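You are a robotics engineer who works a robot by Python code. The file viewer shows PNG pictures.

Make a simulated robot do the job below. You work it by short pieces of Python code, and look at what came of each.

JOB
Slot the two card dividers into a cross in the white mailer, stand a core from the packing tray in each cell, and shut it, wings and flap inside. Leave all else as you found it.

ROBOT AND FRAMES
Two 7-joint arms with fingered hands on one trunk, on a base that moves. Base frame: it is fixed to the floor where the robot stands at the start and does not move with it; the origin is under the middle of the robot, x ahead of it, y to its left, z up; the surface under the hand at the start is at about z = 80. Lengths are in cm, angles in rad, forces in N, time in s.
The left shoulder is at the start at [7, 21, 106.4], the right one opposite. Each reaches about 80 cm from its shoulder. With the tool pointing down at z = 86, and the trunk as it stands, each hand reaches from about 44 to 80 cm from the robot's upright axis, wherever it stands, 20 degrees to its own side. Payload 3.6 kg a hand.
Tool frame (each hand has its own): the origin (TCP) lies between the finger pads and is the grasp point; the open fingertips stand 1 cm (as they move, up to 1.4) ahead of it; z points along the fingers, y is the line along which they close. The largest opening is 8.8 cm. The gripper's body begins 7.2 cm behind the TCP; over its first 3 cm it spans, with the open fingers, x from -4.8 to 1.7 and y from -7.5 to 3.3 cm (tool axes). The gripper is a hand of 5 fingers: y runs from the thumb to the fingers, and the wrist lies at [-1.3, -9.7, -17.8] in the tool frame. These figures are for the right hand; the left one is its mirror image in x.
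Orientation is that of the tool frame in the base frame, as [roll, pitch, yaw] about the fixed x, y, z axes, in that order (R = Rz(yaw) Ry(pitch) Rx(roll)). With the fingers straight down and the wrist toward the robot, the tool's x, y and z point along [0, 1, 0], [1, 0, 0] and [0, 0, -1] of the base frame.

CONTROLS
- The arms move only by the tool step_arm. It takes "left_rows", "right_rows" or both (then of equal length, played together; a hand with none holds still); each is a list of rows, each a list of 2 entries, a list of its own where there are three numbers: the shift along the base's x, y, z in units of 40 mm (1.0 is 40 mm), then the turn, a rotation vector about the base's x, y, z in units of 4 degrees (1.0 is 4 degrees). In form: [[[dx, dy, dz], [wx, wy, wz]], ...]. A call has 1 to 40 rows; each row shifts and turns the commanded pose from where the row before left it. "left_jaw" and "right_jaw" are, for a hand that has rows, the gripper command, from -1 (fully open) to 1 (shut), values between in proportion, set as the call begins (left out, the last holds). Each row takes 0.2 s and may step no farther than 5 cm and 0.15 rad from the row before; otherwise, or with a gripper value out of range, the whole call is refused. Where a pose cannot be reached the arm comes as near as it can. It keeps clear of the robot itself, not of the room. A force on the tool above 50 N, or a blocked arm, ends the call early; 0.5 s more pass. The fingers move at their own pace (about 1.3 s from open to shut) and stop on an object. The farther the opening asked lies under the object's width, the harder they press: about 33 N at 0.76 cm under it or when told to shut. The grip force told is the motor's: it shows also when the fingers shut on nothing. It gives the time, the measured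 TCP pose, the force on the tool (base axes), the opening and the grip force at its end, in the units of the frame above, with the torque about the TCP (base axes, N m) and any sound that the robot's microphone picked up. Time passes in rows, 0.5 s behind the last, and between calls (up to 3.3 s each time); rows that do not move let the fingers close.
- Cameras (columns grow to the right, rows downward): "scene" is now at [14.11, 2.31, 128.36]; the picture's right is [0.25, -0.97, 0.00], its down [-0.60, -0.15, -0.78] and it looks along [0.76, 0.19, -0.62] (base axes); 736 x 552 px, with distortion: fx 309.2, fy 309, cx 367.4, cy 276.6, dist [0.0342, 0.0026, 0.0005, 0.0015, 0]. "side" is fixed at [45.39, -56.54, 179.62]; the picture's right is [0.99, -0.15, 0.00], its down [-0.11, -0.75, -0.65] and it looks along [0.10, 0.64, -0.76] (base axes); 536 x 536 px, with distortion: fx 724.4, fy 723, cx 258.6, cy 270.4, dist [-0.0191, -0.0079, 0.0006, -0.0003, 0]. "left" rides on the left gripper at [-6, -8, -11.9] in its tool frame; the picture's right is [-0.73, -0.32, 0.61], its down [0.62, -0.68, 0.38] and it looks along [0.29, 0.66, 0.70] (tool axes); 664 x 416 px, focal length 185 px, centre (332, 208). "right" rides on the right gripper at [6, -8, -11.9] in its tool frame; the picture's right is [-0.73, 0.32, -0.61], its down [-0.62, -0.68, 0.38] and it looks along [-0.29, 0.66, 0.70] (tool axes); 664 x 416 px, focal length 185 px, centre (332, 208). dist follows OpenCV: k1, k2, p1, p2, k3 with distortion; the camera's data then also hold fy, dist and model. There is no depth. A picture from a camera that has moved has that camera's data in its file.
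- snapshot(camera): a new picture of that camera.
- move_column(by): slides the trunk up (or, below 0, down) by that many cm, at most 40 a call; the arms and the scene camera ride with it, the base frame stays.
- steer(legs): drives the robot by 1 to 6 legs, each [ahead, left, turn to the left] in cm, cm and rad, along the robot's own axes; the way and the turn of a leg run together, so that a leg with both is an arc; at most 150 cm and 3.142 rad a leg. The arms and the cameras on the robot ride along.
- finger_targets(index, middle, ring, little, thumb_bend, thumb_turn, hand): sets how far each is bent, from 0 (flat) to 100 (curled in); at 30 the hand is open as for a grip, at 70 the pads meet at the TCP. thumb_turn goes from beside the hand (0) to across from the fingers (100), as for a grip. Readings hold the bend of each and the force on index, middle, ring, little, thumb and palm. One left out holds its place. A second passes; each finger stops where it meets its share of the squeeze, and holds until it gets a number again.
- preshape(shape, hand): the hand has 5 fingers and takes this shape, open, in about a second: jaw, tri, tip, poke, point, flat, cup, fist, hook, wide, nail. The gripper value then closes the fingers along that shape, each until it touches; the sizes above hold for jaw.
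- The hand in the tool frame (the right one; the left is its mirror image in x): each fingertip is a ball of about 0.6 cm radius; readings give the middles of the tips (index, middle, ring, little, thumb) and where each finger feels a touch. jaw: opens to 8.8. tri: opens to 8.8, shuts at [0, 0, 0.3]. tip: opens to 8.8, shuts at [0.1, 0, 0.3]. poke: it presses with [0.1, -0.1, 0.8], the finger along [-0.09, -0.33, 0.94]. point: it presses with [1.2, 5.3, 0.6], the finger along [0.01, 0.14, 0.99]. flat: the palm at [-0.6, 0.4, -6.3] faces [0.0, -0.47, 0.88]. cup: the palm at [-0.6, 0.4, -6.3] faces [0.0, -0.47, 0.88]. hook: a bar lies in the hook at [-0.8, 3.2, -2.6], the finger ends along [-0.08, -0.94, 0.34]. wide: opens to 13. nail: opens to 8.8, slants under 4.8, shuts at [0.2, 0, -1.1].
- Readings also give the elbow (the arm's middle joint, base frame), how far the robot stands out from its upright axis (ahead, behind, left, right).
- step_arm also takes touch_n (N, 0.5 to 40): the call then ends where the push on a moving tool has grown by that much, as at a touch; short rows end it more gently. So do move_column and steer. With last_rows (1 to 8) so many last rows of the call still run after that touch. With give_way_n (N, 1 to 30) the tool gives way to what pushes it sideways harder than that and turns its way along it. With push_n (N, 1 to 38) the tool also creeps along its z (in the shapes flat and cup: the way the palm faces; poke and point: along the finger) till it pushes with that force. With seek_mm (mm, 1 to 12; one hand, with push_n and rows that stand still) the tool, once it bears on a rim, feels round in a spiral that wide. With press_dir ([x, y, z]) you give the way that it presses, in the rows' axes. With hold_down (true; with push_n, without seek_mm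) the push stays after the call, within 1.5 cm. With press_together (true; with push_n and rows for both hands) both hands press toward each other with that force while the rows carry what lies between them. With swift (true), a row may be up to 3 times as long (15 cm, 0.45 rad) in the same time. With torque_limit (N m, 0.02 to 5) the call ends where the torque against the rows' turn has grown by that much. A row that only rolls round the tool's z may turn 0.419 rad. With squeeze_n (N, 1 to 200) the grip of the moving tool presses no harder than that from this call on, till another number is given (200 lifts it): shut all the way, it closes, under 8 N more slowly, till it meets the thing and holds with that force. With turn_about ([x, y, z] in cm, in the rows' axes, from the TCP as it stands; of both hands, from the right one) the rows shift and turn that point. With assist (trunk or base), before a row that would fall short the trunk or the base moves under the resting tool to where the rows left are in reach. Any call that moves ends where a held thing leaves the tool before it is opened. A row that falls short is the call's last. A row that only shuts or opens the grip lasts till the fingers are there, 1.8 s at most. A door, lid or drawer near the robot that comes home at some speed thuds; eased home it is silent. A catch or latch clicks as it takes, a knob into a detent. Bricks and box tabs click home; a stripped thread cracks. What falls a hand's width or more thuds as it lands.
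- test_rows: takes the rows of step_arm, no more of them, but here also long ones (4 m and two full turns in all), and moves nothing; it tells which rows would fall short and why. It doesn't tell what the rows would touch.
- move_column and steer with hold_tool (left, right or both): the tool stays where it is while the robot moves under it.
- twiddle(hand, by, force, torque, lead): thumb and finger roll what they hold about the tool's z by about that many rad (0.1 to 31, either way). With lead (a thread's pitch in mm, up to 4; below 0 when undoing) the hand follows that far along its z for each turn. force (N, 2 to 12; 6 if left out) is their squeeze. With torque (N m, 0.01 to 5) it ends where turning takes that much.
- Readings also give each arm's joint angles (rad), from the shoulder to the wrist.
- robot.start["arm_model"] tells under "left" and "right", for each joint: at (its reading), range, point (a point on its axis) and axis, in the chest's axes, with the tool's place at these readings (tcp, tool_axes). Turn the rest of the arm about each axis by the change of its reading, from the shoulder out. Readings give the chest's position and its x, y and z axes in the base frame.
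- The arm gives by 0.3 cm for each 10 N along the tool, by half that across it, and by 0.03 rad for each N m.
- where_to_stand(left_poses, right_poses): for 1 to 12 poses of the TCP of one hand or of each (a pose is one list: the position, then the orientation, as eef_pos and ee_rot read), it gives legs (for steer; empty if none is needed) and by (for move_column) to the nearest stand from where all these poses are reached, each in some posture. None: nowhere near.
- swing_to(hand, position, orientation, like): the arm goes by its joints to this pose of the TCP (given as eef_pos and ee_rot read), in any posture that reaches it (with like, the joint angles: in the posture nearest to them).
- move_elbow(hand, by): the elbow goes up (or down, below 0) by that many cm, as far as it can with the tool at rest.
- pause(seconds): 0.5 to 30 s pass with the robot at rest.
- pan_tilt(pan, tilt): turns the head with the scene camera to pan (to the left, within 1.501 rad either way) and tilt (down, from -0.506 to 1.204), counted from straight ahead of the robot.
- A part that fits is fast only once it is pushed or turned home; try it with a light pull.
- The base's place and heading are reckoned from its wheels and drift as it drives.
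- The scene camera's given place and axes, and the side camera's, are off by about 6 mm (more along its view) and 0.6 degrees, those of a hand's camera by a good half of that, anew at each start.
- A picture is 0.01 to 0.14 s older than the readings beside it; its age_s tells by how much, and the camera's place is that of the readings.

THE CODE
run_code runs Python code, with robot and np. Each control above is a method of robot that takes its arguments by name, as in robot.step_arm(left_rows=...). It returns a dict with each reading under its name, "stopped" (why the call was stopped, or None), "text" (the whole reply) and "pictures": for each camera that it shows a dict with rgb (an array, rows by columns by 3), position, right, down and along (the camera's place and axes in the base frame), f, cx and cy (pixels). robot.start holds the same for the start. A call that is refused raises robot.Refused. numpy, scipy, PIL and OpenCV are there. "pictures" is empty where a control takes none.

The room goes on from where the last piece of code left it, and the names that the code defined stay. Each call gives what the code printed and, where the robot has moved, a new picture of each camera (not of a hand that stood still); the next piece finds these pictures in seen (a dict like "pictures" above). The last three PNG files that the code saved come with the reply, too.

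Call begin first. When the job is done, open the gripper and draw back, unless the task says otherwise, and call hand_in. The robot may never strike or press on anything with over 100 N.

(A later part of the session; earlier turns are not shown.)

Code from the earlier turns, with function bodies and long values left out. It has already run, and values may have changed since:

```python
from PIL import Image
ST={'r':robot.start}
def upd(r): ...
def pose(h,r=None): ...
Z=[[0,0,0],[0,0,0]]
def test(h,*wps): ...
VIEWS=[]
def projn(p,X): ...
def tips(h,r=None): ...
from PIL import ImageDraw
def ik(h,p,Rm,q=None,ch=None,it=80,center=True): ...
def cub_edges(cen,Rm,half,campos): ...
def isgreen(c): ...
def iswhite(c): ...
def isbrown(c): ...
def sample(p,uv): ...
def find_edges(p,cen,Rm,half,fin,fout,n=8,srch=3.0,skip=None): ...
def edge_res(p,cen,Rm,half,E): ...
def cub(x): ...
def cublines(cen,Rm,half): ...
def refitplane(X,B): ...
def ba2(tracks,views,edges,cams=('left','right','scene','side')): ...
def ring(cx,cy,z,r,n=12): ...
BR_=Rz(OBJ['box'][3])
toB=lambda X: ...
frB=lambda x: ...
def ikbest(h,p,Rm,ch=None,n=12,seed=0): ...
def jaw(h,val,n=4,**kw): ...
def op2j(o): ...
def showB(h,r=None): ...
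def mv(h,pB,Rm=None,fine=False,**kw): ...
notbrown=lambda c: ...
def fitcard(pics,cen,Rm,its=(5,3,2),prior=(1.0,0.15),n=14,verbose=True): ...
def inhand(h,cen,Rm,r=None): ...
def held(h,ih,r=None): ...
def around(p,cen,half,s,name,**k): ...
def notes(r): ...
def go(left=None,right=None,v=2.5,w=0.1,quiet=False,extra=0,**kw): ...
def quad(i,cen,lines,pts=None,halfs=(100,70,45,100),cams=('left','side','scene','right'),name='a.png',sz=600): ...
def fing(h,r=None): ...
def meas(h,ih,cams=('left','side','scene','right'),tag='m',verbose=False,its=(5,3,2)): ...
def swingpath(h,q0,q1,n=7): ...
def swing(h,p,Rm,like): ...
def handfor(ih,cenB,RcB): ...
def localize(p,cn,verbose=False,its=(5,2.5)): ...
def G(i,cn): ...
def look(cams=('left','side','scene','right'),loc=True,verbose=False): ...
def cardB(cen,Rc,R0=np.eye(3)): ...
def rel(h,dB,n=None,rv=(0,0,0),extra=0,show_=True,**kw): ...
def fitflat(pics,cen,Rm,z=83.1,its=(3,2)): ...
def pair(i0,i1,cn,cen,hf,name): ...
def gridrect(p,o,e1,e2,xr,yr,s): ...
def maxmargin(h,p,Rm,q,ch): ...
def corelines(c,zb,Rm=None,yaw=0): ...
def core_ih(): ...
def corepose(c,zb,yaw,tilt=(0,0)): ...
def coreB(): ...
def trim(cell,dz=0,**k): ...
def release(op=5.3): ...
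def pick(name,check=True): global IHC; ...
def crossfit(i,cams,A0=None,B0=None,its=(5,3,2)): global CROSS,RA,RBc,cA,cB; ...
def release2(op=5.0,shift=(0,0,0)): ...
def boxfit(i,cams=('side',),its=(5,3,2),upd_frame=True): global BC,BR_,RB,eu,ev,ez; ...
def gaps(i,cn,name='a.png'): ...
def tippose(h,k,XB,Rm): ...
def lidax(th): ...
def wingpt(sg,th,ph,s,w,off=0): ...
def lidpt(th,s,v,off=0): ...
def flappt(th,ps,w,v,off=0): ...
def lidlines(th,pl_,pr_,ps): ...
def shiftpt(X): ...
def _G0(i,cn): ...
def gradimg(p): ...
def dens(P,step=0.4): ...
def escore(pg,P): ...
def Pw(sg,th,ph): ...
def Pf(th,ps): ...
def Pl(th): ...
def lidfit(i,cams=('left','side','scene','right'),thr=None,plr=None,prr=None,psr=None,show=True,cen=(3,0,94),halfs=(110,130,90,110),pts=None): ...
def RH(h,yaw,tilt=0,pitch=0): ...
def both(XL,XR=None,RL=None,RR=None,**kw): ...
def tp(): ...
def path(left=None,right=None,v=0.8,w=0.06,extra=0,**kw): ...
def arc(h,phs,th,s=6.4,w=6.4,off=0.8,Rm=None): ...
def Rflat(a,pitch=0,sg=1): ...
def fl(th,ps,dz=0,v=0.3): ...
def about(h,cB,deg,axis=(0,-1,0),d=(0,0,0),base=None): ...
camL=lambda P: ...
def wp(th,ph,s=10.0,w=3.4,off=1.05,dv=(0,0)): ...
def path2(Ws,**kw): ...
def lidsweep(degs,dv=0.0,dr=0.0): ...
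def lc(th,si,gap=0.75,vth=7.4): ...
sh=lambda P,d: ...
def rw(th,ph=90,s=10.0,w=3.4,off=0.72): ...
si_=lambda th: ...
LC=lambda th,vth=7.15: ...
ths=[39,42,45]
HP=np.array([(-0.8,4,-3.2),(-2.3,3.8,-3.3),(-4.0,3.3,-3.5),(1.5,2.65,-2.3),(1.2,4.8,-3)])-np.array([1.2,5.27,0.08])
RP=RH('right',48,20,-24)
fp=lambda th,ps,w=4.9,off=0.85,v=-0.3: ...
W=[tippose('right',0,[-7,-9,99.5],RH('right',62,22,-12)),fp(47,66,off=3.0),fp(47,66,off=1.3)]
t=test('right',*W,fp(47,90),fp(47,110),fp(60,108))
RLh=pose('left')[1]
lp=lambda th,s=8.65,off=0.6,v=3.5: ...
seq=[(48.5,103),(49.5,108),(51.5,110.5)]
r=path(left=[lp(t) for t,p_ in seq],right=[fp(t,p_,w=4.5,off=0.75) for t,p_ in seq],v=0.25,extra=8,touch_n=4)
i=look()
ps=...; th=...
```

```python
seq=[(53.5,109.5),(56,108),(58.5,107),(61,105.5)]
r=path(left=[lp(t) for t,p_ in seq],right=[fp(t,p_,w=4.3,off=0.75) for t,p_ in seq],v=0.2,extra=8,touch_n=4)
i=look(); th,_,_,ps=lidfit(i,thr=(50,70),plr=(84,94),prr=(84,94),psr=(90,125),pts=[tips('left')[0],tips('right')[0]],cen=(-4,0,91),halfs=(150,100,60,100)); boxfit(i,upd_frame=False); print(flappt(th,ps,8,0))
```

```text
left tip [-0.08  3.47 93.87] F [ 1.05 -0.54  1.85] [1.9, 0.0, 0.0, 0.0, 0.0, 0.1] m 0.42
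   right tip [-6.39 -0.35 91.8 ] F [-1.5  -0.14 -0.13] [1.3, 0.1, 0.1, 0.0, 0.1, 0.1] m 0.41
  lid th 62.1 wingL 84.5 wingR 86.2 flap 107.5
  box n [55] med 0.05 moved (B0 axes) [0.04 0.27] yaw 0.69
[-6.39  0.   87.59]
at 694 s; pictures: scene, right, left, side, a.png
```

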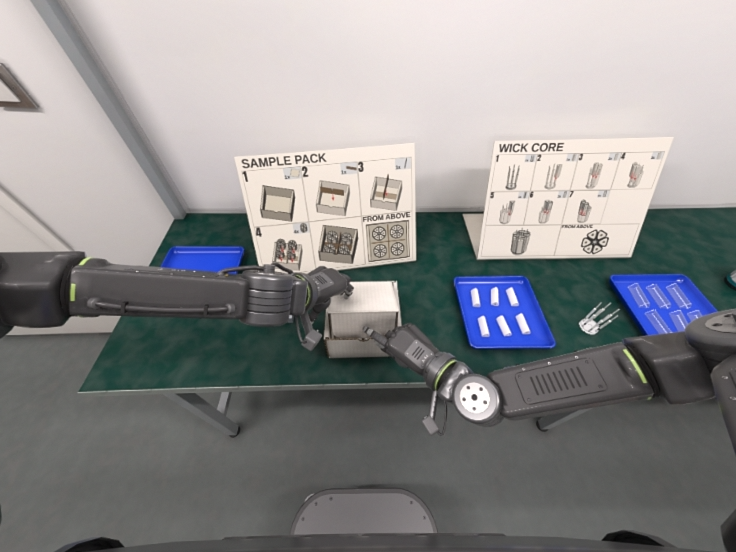

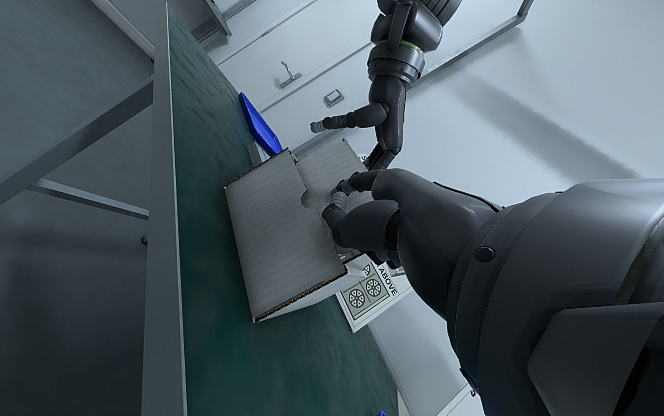

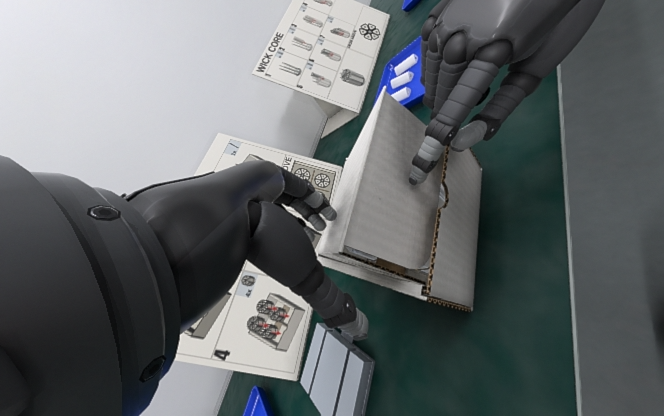

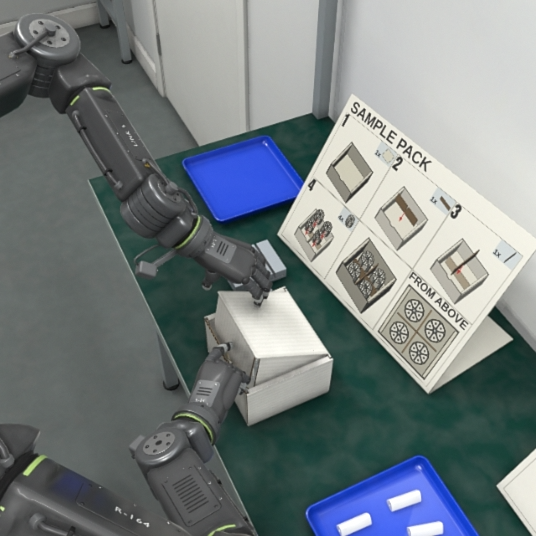

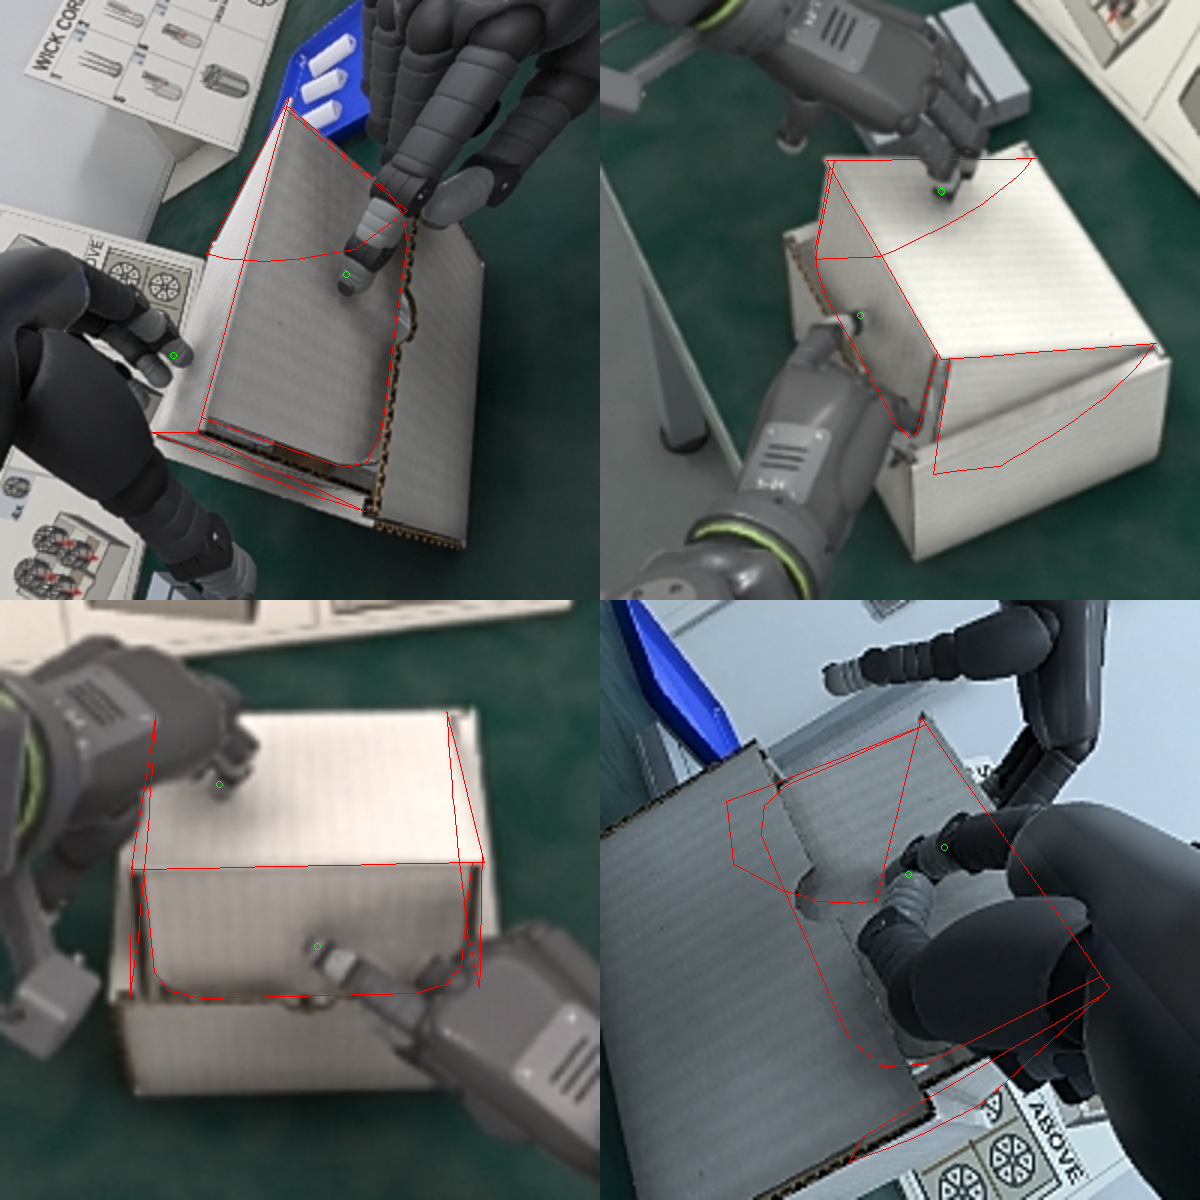

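```python
r=rel('right',[-1.0,0,0.2],n=4)
r=rel('right',[-1.5,-2,1.5],n=4)
for seq in ((64,67),(69.5,72),(74,76)):
    r=path(left=[lp(t,s=8.8) for t in seq],v=0.2,extra=6,touch_n=3.5)
    if r['stopped']: break
i=look(); th,_,_,ps=lidfit(i,thr=(58,86),plr=(87,91),prr=(87,91),psr=(88,115),pts=[tips('left')[0],tips('right')[0]],cen=(-3,0,89),halfs=(150,100,60,100)); boxfit(i,upd_frame=False); print(flappt(th,ps,8,0))
```

```text
right B: [-8.85 -4.66 89.18] rot vs RB [ -1.55 -41.39  49.31] F [ 0.21  0.35 -0.5 ] open 0.02 grip 0.1 [0.0, 0.0, 0.0, 0.0, 0.1, 0.0] stopped: None
right B: [-10.49  -6.74  90.66] rot vs RB [ -1.44 -41.38  49.46] F [-0.4  -0.29  0.9 ] open 0.02 grip 0.0 [0.0, 0.1, 0.0, 0.0, 0.1, 0.1] stopped: None
   left tip [-0.75  3.5  93.17] F [ 1.27 -0.17  1.96] [1.9, 0.0, 0.0, 0.1, 0.0, 0.1] m 0.41
   right tip [-9.05 -2.26 93.39] F [-0.14  0.09  0.  ] [0.0, 0.0, 0.1, 0.0, 0.0, 0.0] m 0.29
   left tip [-1.27  3.48 92.34] F [1.1  0.1  1.67] [1.6, 0.0, 0.0, 0.1, 0.0, 0.0] m 0.41
   right tip [-9.04 -2.27 93.4 ] F [-0.   -0.07 -0.15] [0.0, 0.1, 0.0, 0.0, 0.1, 0.1] m 0.29
   left tip [-1.55  3.53 91.97] F [1.04 0.45 1.43] [1.5, 0.0, 0.0, 0.0, 0.0, 0.0] m 0.41
   right tip [-9.04 -2.27 93.4 ] F [ 0.12  0.08 -0.16] [0.0, 0.0, 0.0, 0.0, 0.0, 0.0] m 0.29
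  lid th 78.4 wingL 93.0 wingR 82.8 flap 115.9
  box n [56] med 0.05 moved (B0 axes) [0.03 0.27] yaw 0.66
[-4.27  0.   84.11]
at 705 s; pictures: scene, right, left, side, a.png
```

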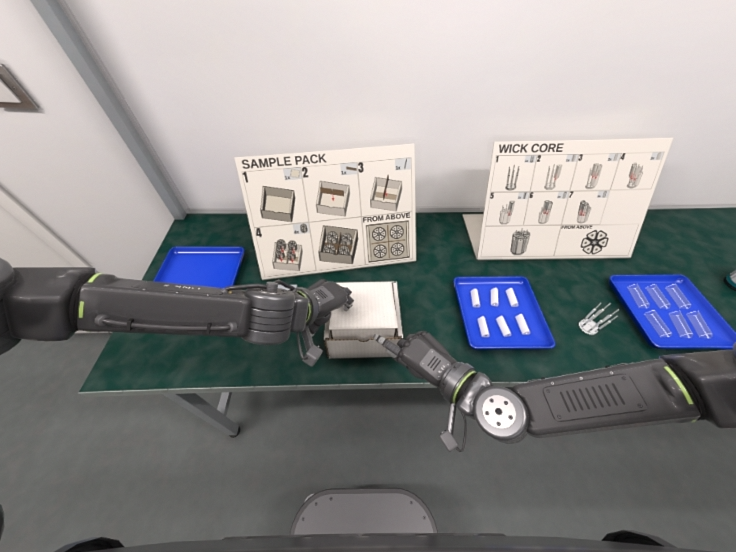

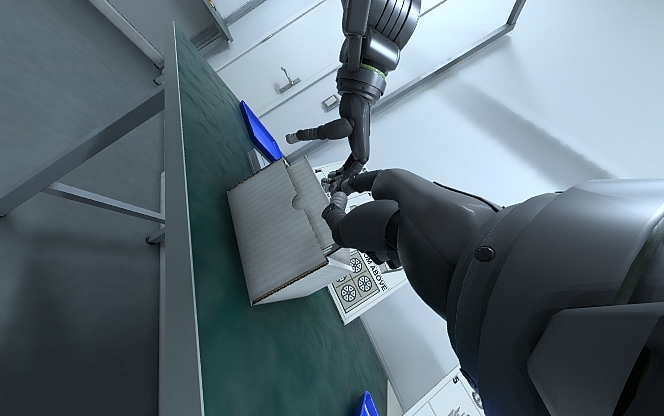

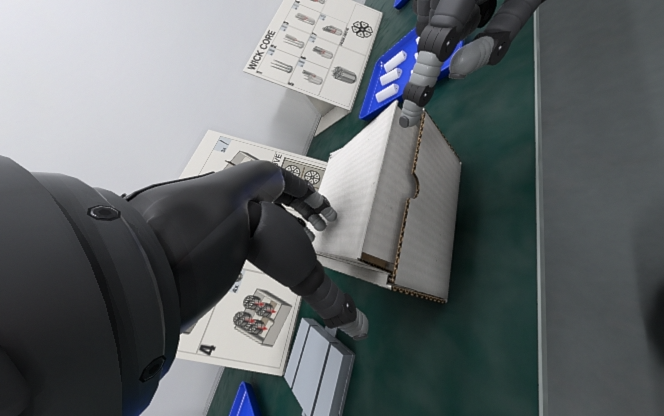

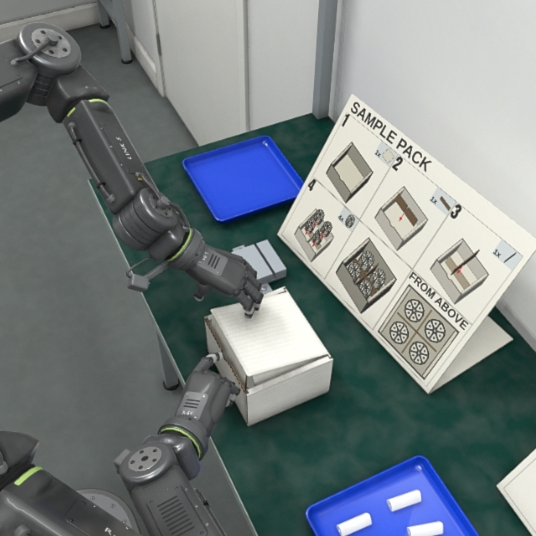

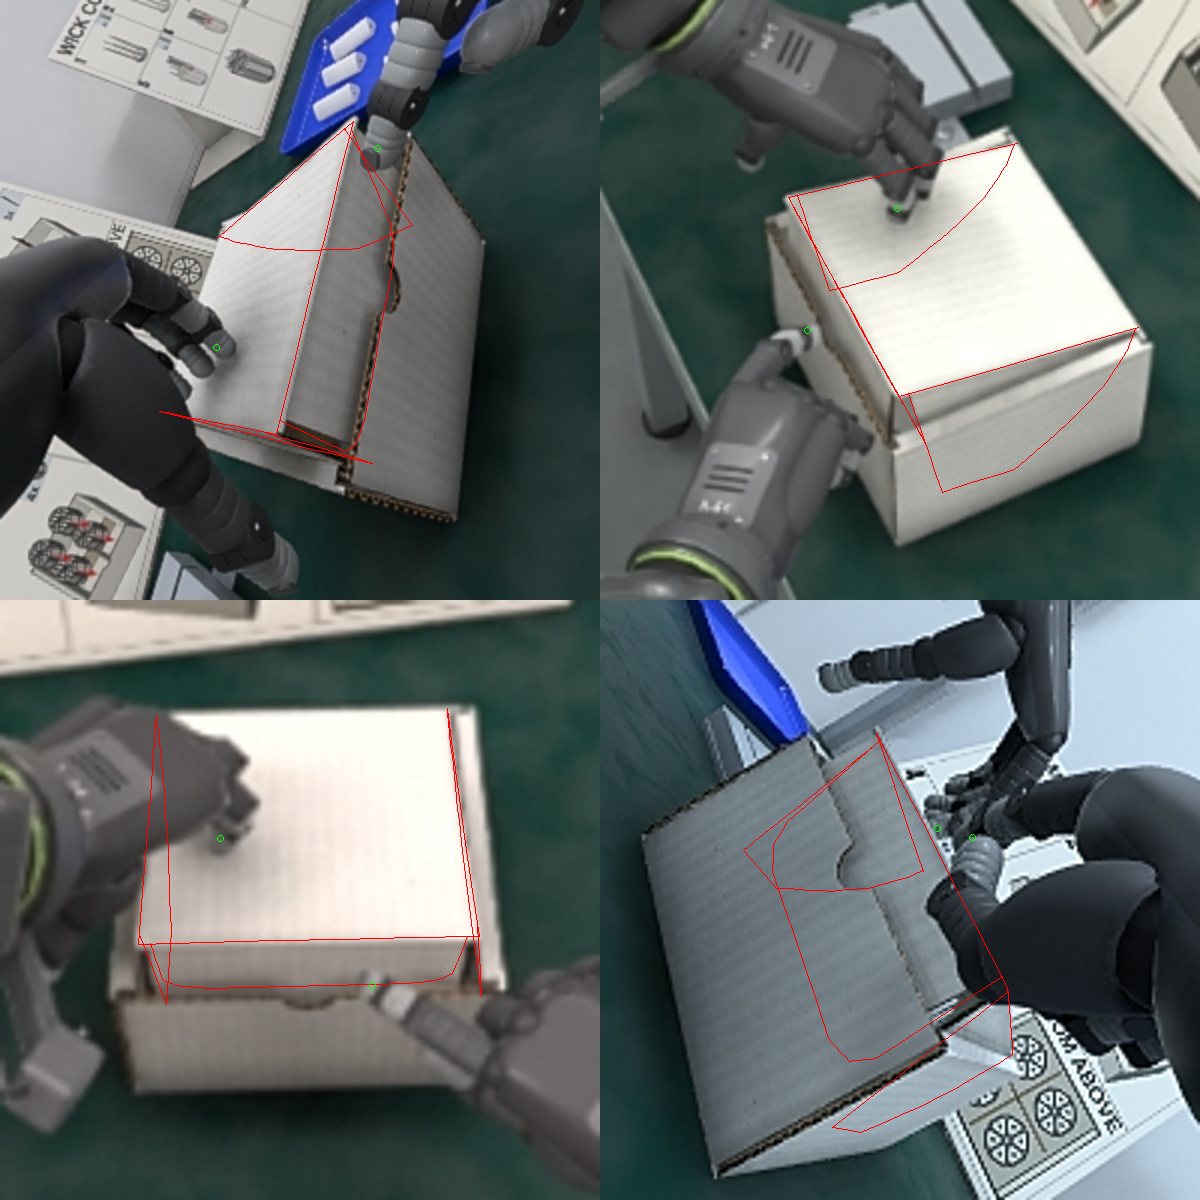

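```python
for seq in ((79,82),(84.5,87),(88.5,90)):
    r=path(left=[lp(t,s=9.0) for t in seq],v=0.15,extra=6,touch_n=4)
    if r['stopped']: break
i=look(); th,_,_,ps=lidfit(i,thr=(80,96),plr=(88,90),prr=(88,90),psr=(88,95),pts=[tips('left')[0],tips('right')[0]],cen=(-2,0,88),halfs=(150,90,55,100)); boxfit(i,upd_frame=False)
```

```text
left tip [-1.89  3.71 90.95] F [ 0.66 -0.13  1.34] [1.2, 0.0, 0.1, 0.0, 0.0, 0.0] m 0.42
   right tip [-9.04 -2.27 93.4 ] F [ 0.15 -0.02  0.02] [0.1, 0.0, 0.1, 0.1, 0.0, 0.0] m 0.29
   left tip [-2.2   3.53 90.3 ] F [0.17 0.36 1.34] [1.2, 0.0, 0.1, 0.0, 0.0, 0.1] m 0.43
   right tip [-9.06 -2.25 93.39] F [ 0.11  0.06 -0.23] [0.0, 0.0, 0.1, 0.1, 0.0, 0.0] m 0.29
   left tip [-2.1   3.5  89.63] F [-0.14  0.28  1.16] [1.3, 0.1, 0.0, 0.0, 0.0, 0.1] m 0.45
   right tip [-9.06 -2.26 93.39] F [-0.16 -0.15  0.04] [0.0, 0.0, 0.1, 0.0, 0.1, 0.0] m 0.30
  lid th 93.0 wingL 86.2 wingR 83.8 flap 90.1
  box n [58] med 0.05 moved (B0 axes) [0.03 0.27] yaw 0.71
at 713 s; pictures: scene, left, side, a.png
```

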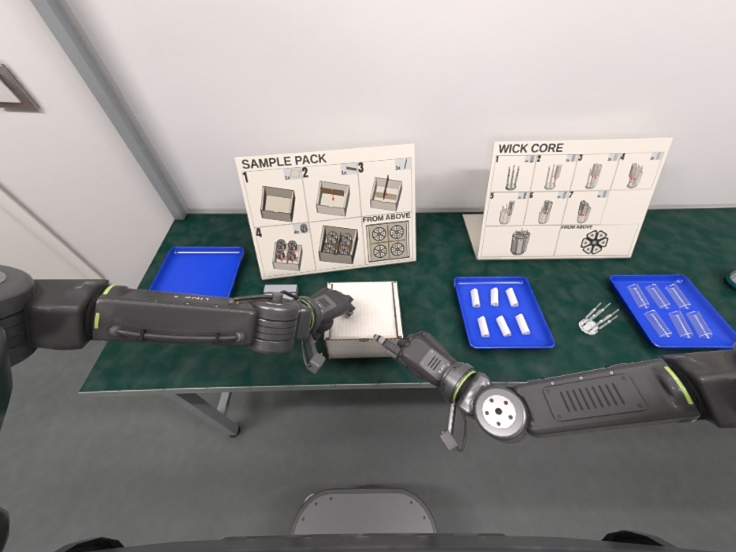

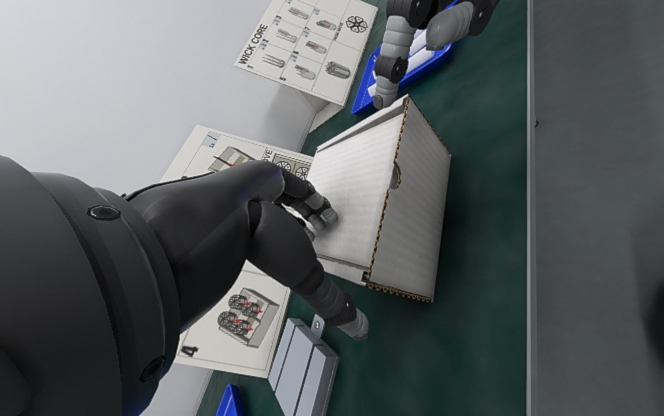

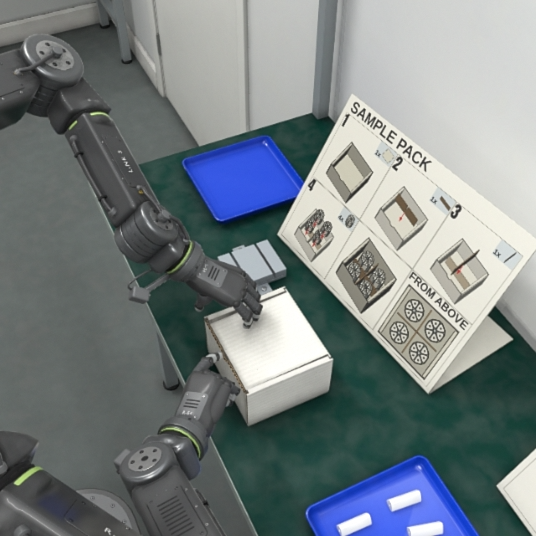

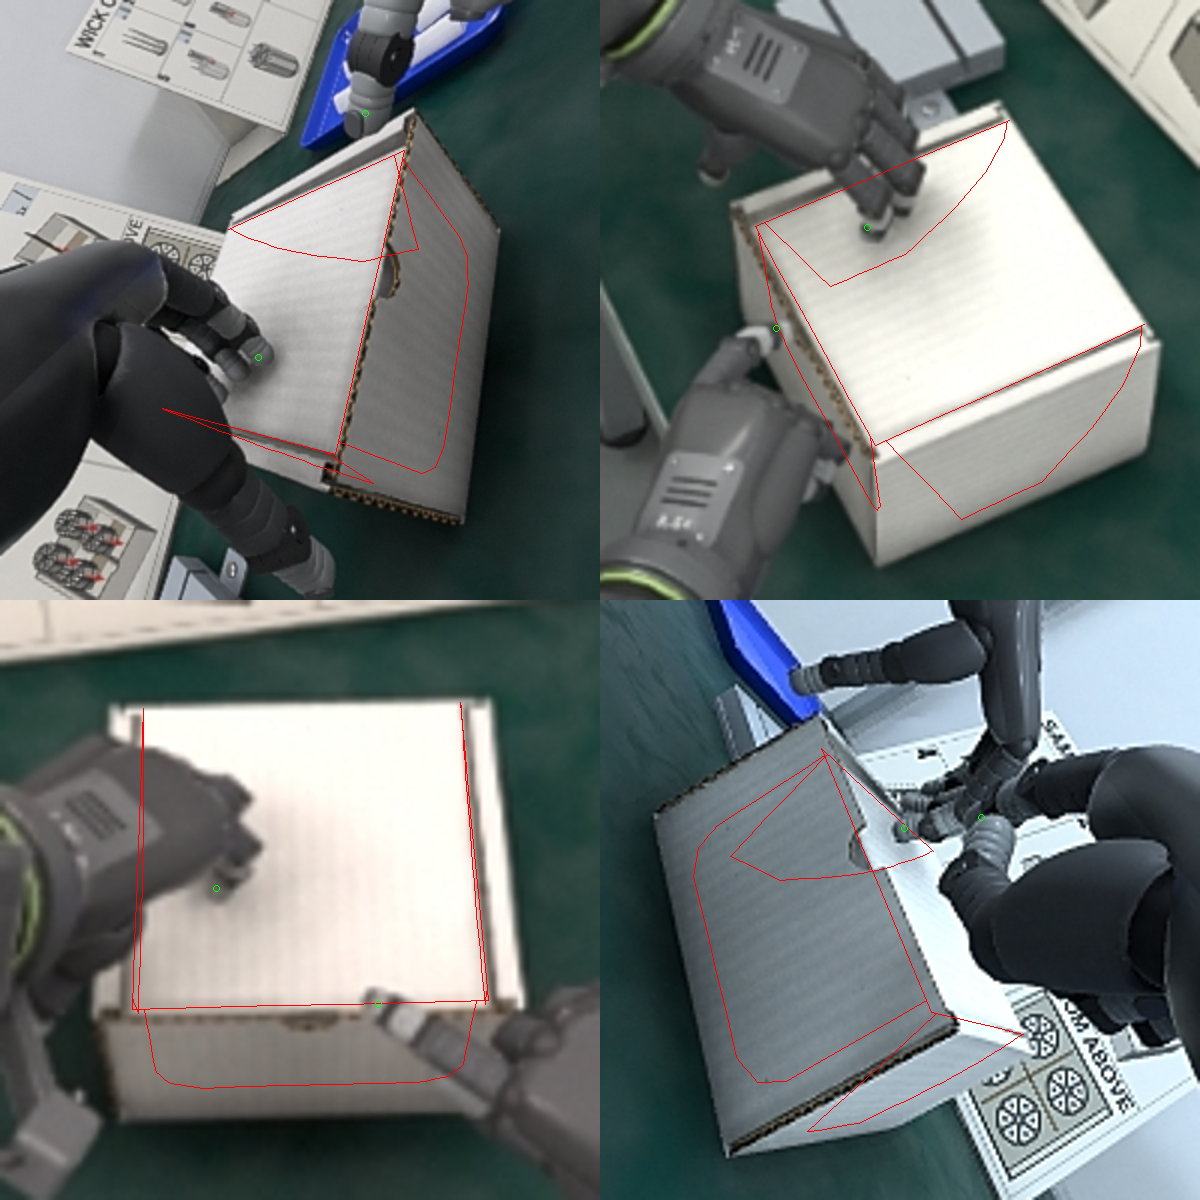

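```python
r=upd(robot.pause(seconds=6)); tp()
r=rel('left',[0,0,1.0],n=8,extra=4); tp()
r=rel('left',[0,1,4],n=6)
r=rel('right',[-1,-3,0],n=4)
r=upd(robot.pause(seconds=3)); tp()
i=look(); th,_,_,ps=lidfit(i,thr=(75,96),plr=(88,90),prr=(88,90),psr=(88,95),show=False); boxfit(i,upd_frame=False)
quad(i,frB([-2,0,88]),[],halfs=(120,85,55,90))
```

```text
left tip [-2.01  3.46 89.6 ] F [-0.18  0.24  1.14] [1.0, 0.1, 0.0, 0.0, 0.0, 0.0] m 0.45
   right tip [-9.06 -2.26 93.39] F [0.01 0.13 0.01] [0.0, 0.0, 0.0, 0.0, 0.0, 0.0] m 0.29
left B: [-3.3   5.69 90.68] rot vs RB [  4.45 -11.27 -45.97] F [-0.21  0.05 -0.22] open 6.93 grip 0.1 [0.1, 0.0, 0.0, 0.0, 0.0, 0.0] stopped: None
   left tip [-1.96  3.62 90.53] F [-0.21  0.05 -0.22] [0.1, 0.0, 0.0, 0.0, 0.0, 0.0] m 0.43
   right tip [-9.04 -2.27 93.4 ] F [-0.05 -0.38 -0.07] [0.0, 0.0, 0.0, 0.0, 0.0, 0.0] m 0.29
left B: [-3.1   6.59 94.65] rot vs RB [  4.45 -11.27 -45.97] F [ 0.83 -0.36 -0.2 ] open 6.93 grip 0.1 [0.0, 0.0, 0.1, 0.1, 0.1, 0.1] stopped: None
right B: [-11.3   -9.72  90.63] rot vs RB [ -1.53 -41.44  49.31] F [ 0.28  0.23 -1.  ] open 0.02 grip 0.1 [0.1, 0.0, 0.0, 0.0, 0.0, 0.1] stopped: None
   left tip [-1.77  4.54 94.51] F [0.11 0.02 0.05] [0.0, 0.0, 0.1, 0.0, 0.0, 0.1] m 0.34
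   right tip [-9.83 -5.28 93.35] F [0.05 0.05 0.05] [0.0, 0.0, 0.0, 0.1, 0.0, 0.0] m 0.27
  lid th 94.3 wingL 84.7 wingR 83.8 flap 85.8
  box n [68] med 0.06 moved (B0 axes) [0.03 0.27] yaw 0.70
at 728 s; pictures: scene, right, left, side, a.png
```

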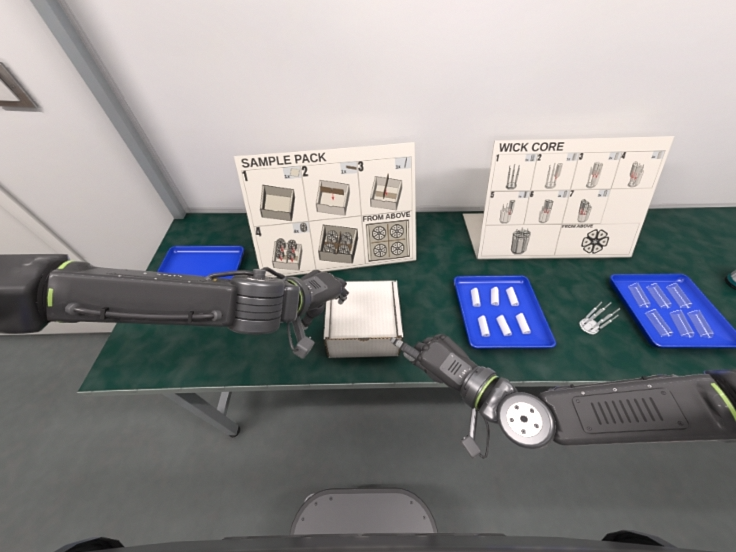

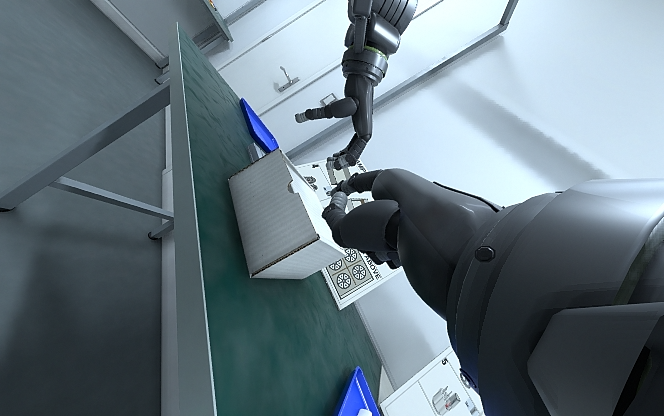

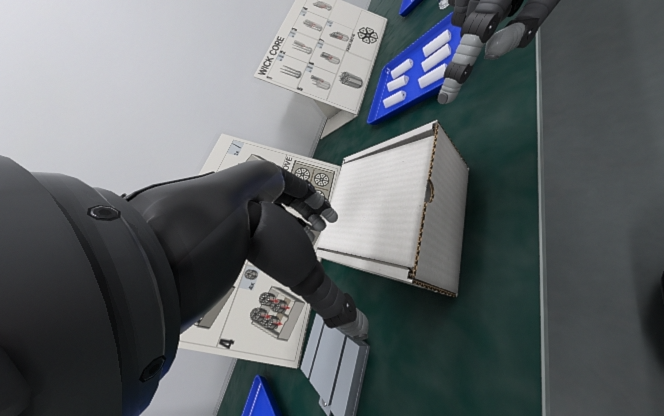

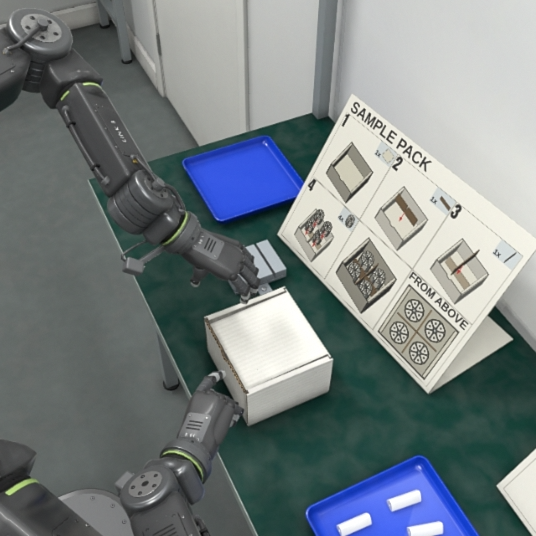

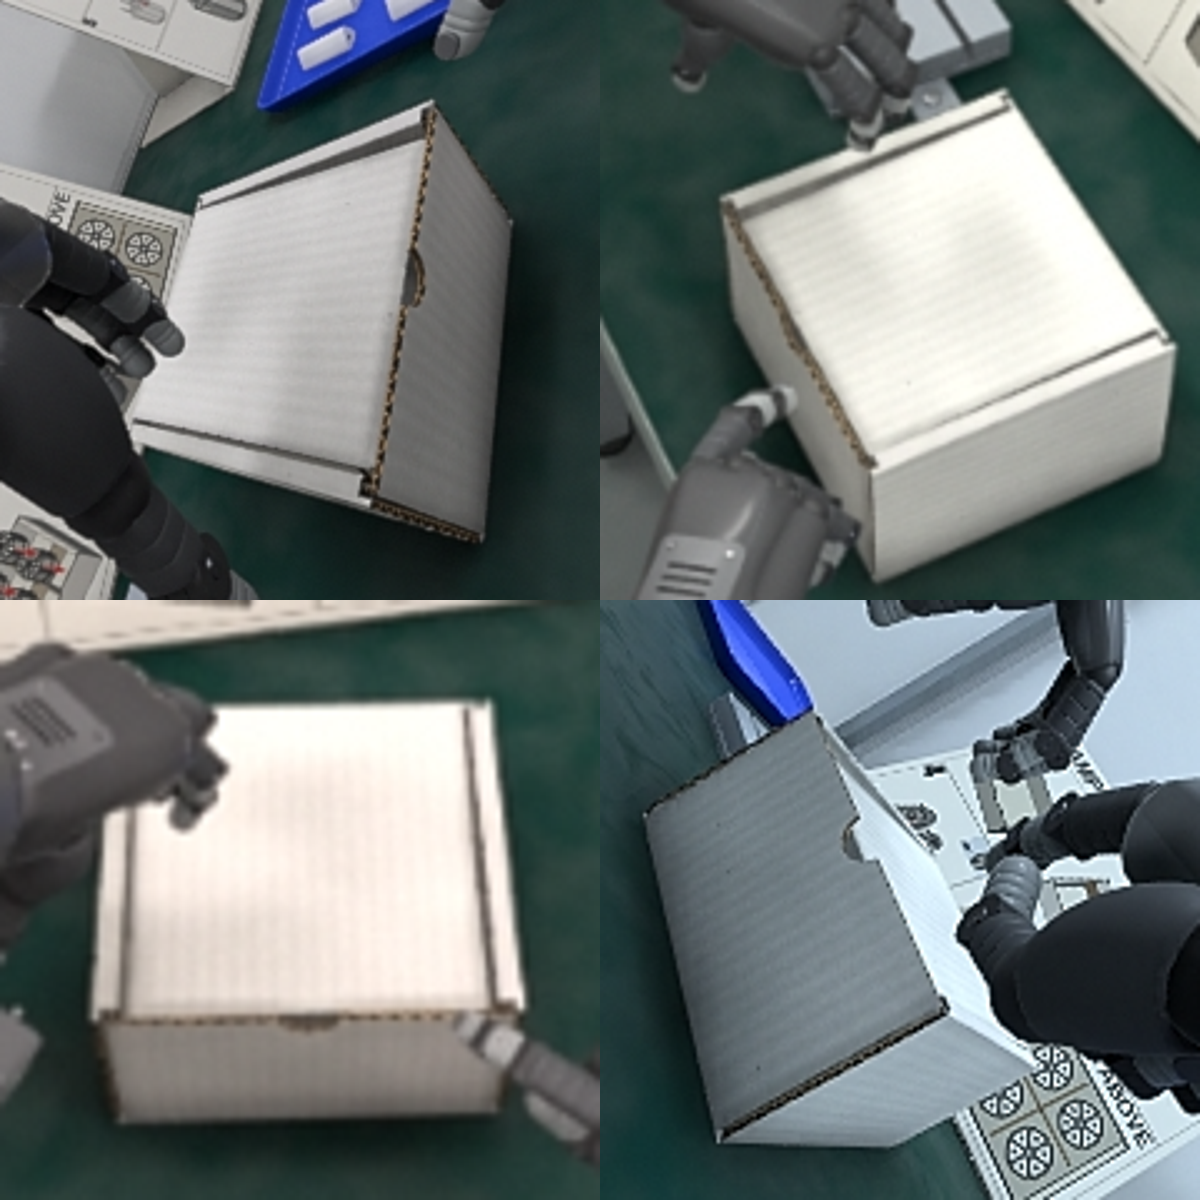

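```python
WL=[(frB([-4,14,100]),pose('left')[1]),(frB([-8,26,103]),RH('left',55))]
WR=[(frB([-11,-18,96]),pose('right')[1]),(frB([-8,-27,103]),RH('right',55))]
tl=test('left',*WL); tr_=test('right',*WR)
if 'every row' in tl['text'] and 'every row' in tr_['text']:
    r=path(left=WL,right=WR,v=1.5,w=0.08,extra=2)
    for h in('left','right'): r=upd(robot.preshape(shape='jaw',hand=h))
    r=upd(robot.step_arm(left_rows=[Z]*6,right_rows=[Z]*6,left_jaw=-1,right_jaw=-1))
r=upd(robot.pause(seconds=2)); i0=look()
for k in range(2): r=upd(robot.pause(seconds=30)); notes(r)
i1=look()
for i_ in(i0,i1): lidfit(i_,thr=(84,96),plr=(88,90),prr=(88,90),psr=(88,92),show=False)
Image.fromarray(np.vstack([pair(i0,i1,c_,frB([-1,0,87]),hf,0) for c_,hf in(('side',80),('scene',52),('right',60))])).save('a.png')
print(ST['r']['left_opening'],ST['r']['right_opening'])
```

```text
every row is in reach
left fingertips at the last pose, as now bent (base frame): [[41.7, 27.9, 102.6], [42.6, 28.9, 102.7], [43.1, 30.3, 103.0], [43.9, 31.2, 104.0], [35.8, 33.7, 103.3]]
right hand would fall short: row 2 (row 2: joint 5 at its end (1 is at the shoulder); short by 8.4 cm and 0.489 rad; another posture of the arm reaches the last pose; with assist the robot looks for a place from which the rows are in reach)
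right fingertips at the last pose, as now bent (base frame): [[56.2, -15.5, 102.9], [56.3, -21.7, 107.8], [57.5, -22.3, 108.2], [58.5, -22.6, 108.7], [55.1, -18.0, 105.2]]
  lid th 91.3 wingL 83.8 wingR 83.8 flap 83.8
  lid th 94.3 wingL 84.7 wingR 83.8 flap 86.2
6.93 0.02
at 790 s; pictures: scene, side, a.png
```

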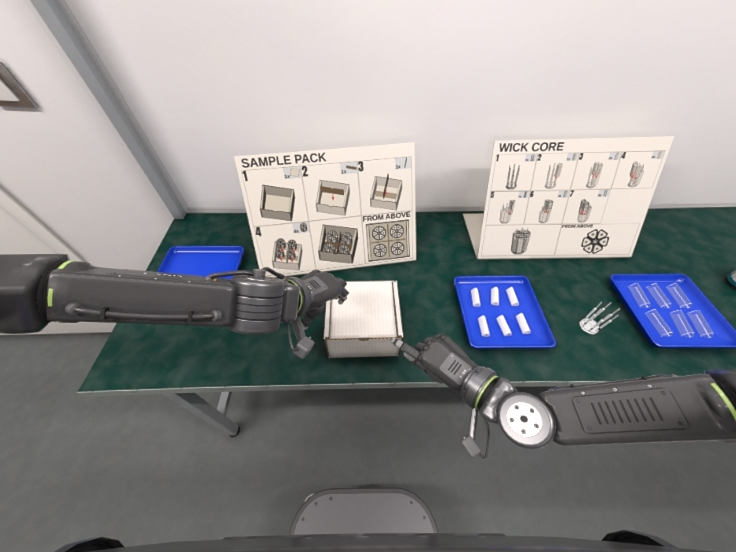

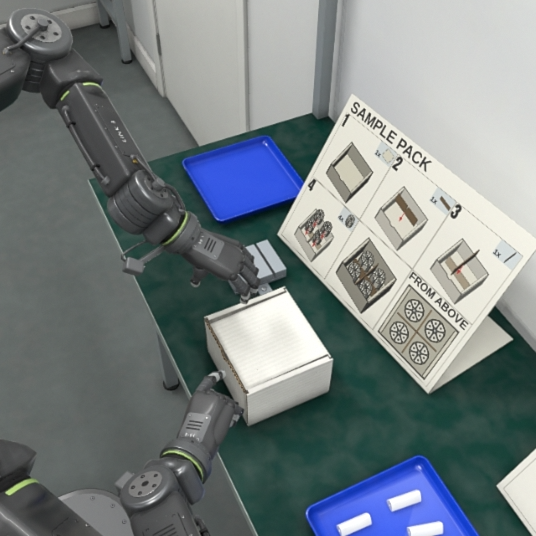

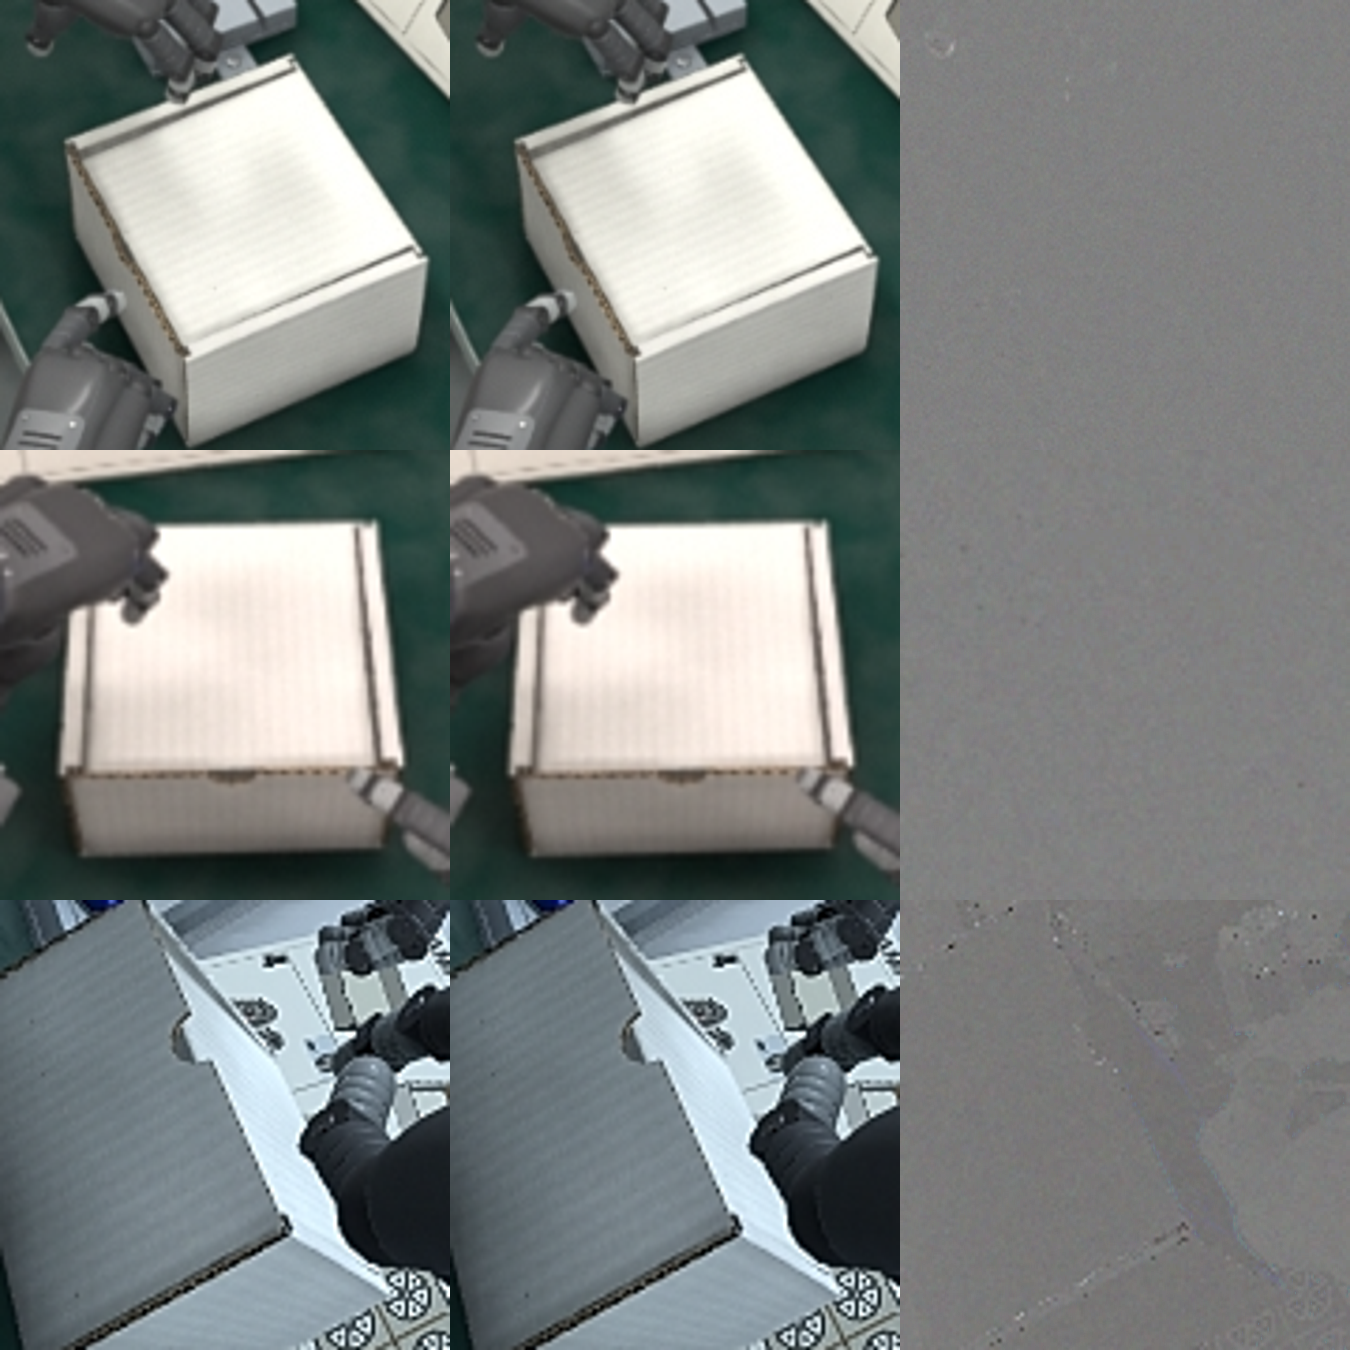

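```python
WR=[(frB([-12,-18,96]),pose('right')[1]),(frB([-12,-26,102]),pose('right')[1])]
tr_=test('right',*WR)
r=path(left=WL,v=1.5,w=0.08,extra=2)
if 'every row' in tr_['text']: r=path(right=WR,v=1.5,extra=2)
print(toB(pose('left')[0]),toB(pose('right')[0]))
if toB(pose('right')[0])[1]<-20 and toB(pose('left')[0])[1]>20:
    for h in('left','right'): r=upd(robot.preshape(shape='jaw',hand=h))
    r=upd(robot.step_arm(left_rows=[Z]*6,right_rows=[Z]*6,left_jaw=-1,right_jaw=-1))
r=upd(robot.pause(seconds=2)); iEnd=look(); boxfit(iEnd,upd_frame=False)
print(r['left_opening'],r['right_opening'])
# lid depth: overlay of its right edge for several angles, in the earlier close left-camera picture
p=G(i1,'left'); box=(330,110,450,200); s=10
im=Image.fromarray(p['rgb']).crop(box).resize((1200,900),Image.BICUBIC); d=ImageDraw.Draw(im)
f=lambda q:((q[0]+.5-box[0])*s,(q[1]+.5-box[1])*s)
for t_,col in((90,(255,0,0)),(92,(0,200,0)),(94,(0,0,255))):
    d.line([f(q) for q in projn(p,frB([lidpt(t_,s_,-6.65,0.15) for s_ in np.linspace(0,13.5,5)]))],fill=col)
d.line([f(q) for q in projn(p,frB([[u_,-6.95,89.3] for u_ in(-7,7)]))],fill=(255,200,0))
im.save('a.png')
# whole bench now against the first picture
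print(VIEWS[0]['tag'],list(VIEWS[0]['pics']))
a_=robot.start['pictures']['side']['rgb'].astype(int); b_=G(iEnd,'side')['rgb'].astype(int)
Image.fromarray(np.hstack([a_,b_,np.clip(128+(b_-a_)*2,0,255)]).astype(np.uint8)).save('b.png')
```

```text
every row is in reach
right fingertips at the last pose, as now bent (base frame): [[51.7, -16.4, 104.6], [49.8, -24.0, 105.5], [50.7, -24.9, 106.1], [51.3, -25.5, 106.8], [49.8, -19.4, 104.7]]
   left tip [ -7.25  23.69 102.61] F [-0.43  0.47  0.09] [0.1, 0.0, 0.0, 0.0, 0.0, 0.0] m 0.28
   right tip [-9.85 -5.21 93.36] F [-0.   -0.08  0.22] [0.0, 0.0, 0.0, 0.1, 0.0, 0.1] m 0.28
   left tip [ -7.22  23.67 102.56] F [-0.08  0.11  0.14] [0.0, 0.0, 0.0, 0.0, 0.1, 0.0] m 0.29
   right tip [-10.64 -21.61 104.68] F [-0.02 -0.1   0.3 ] [0.0, 0.0, 0.0, 0.0, 0.0, 0.1] m 0.17
[ -8.17  25.91 102.99] [-12.09 -26.11 102.  ]
  box n [77] med 0.07 moved (B0 axes) [0.04 0.27] yaw 0.69
8.69 8.63
start ['scene', 'right', 'left', 'side']
at 802 s; pictures: scene, right, left, side, a.png, b.png
```

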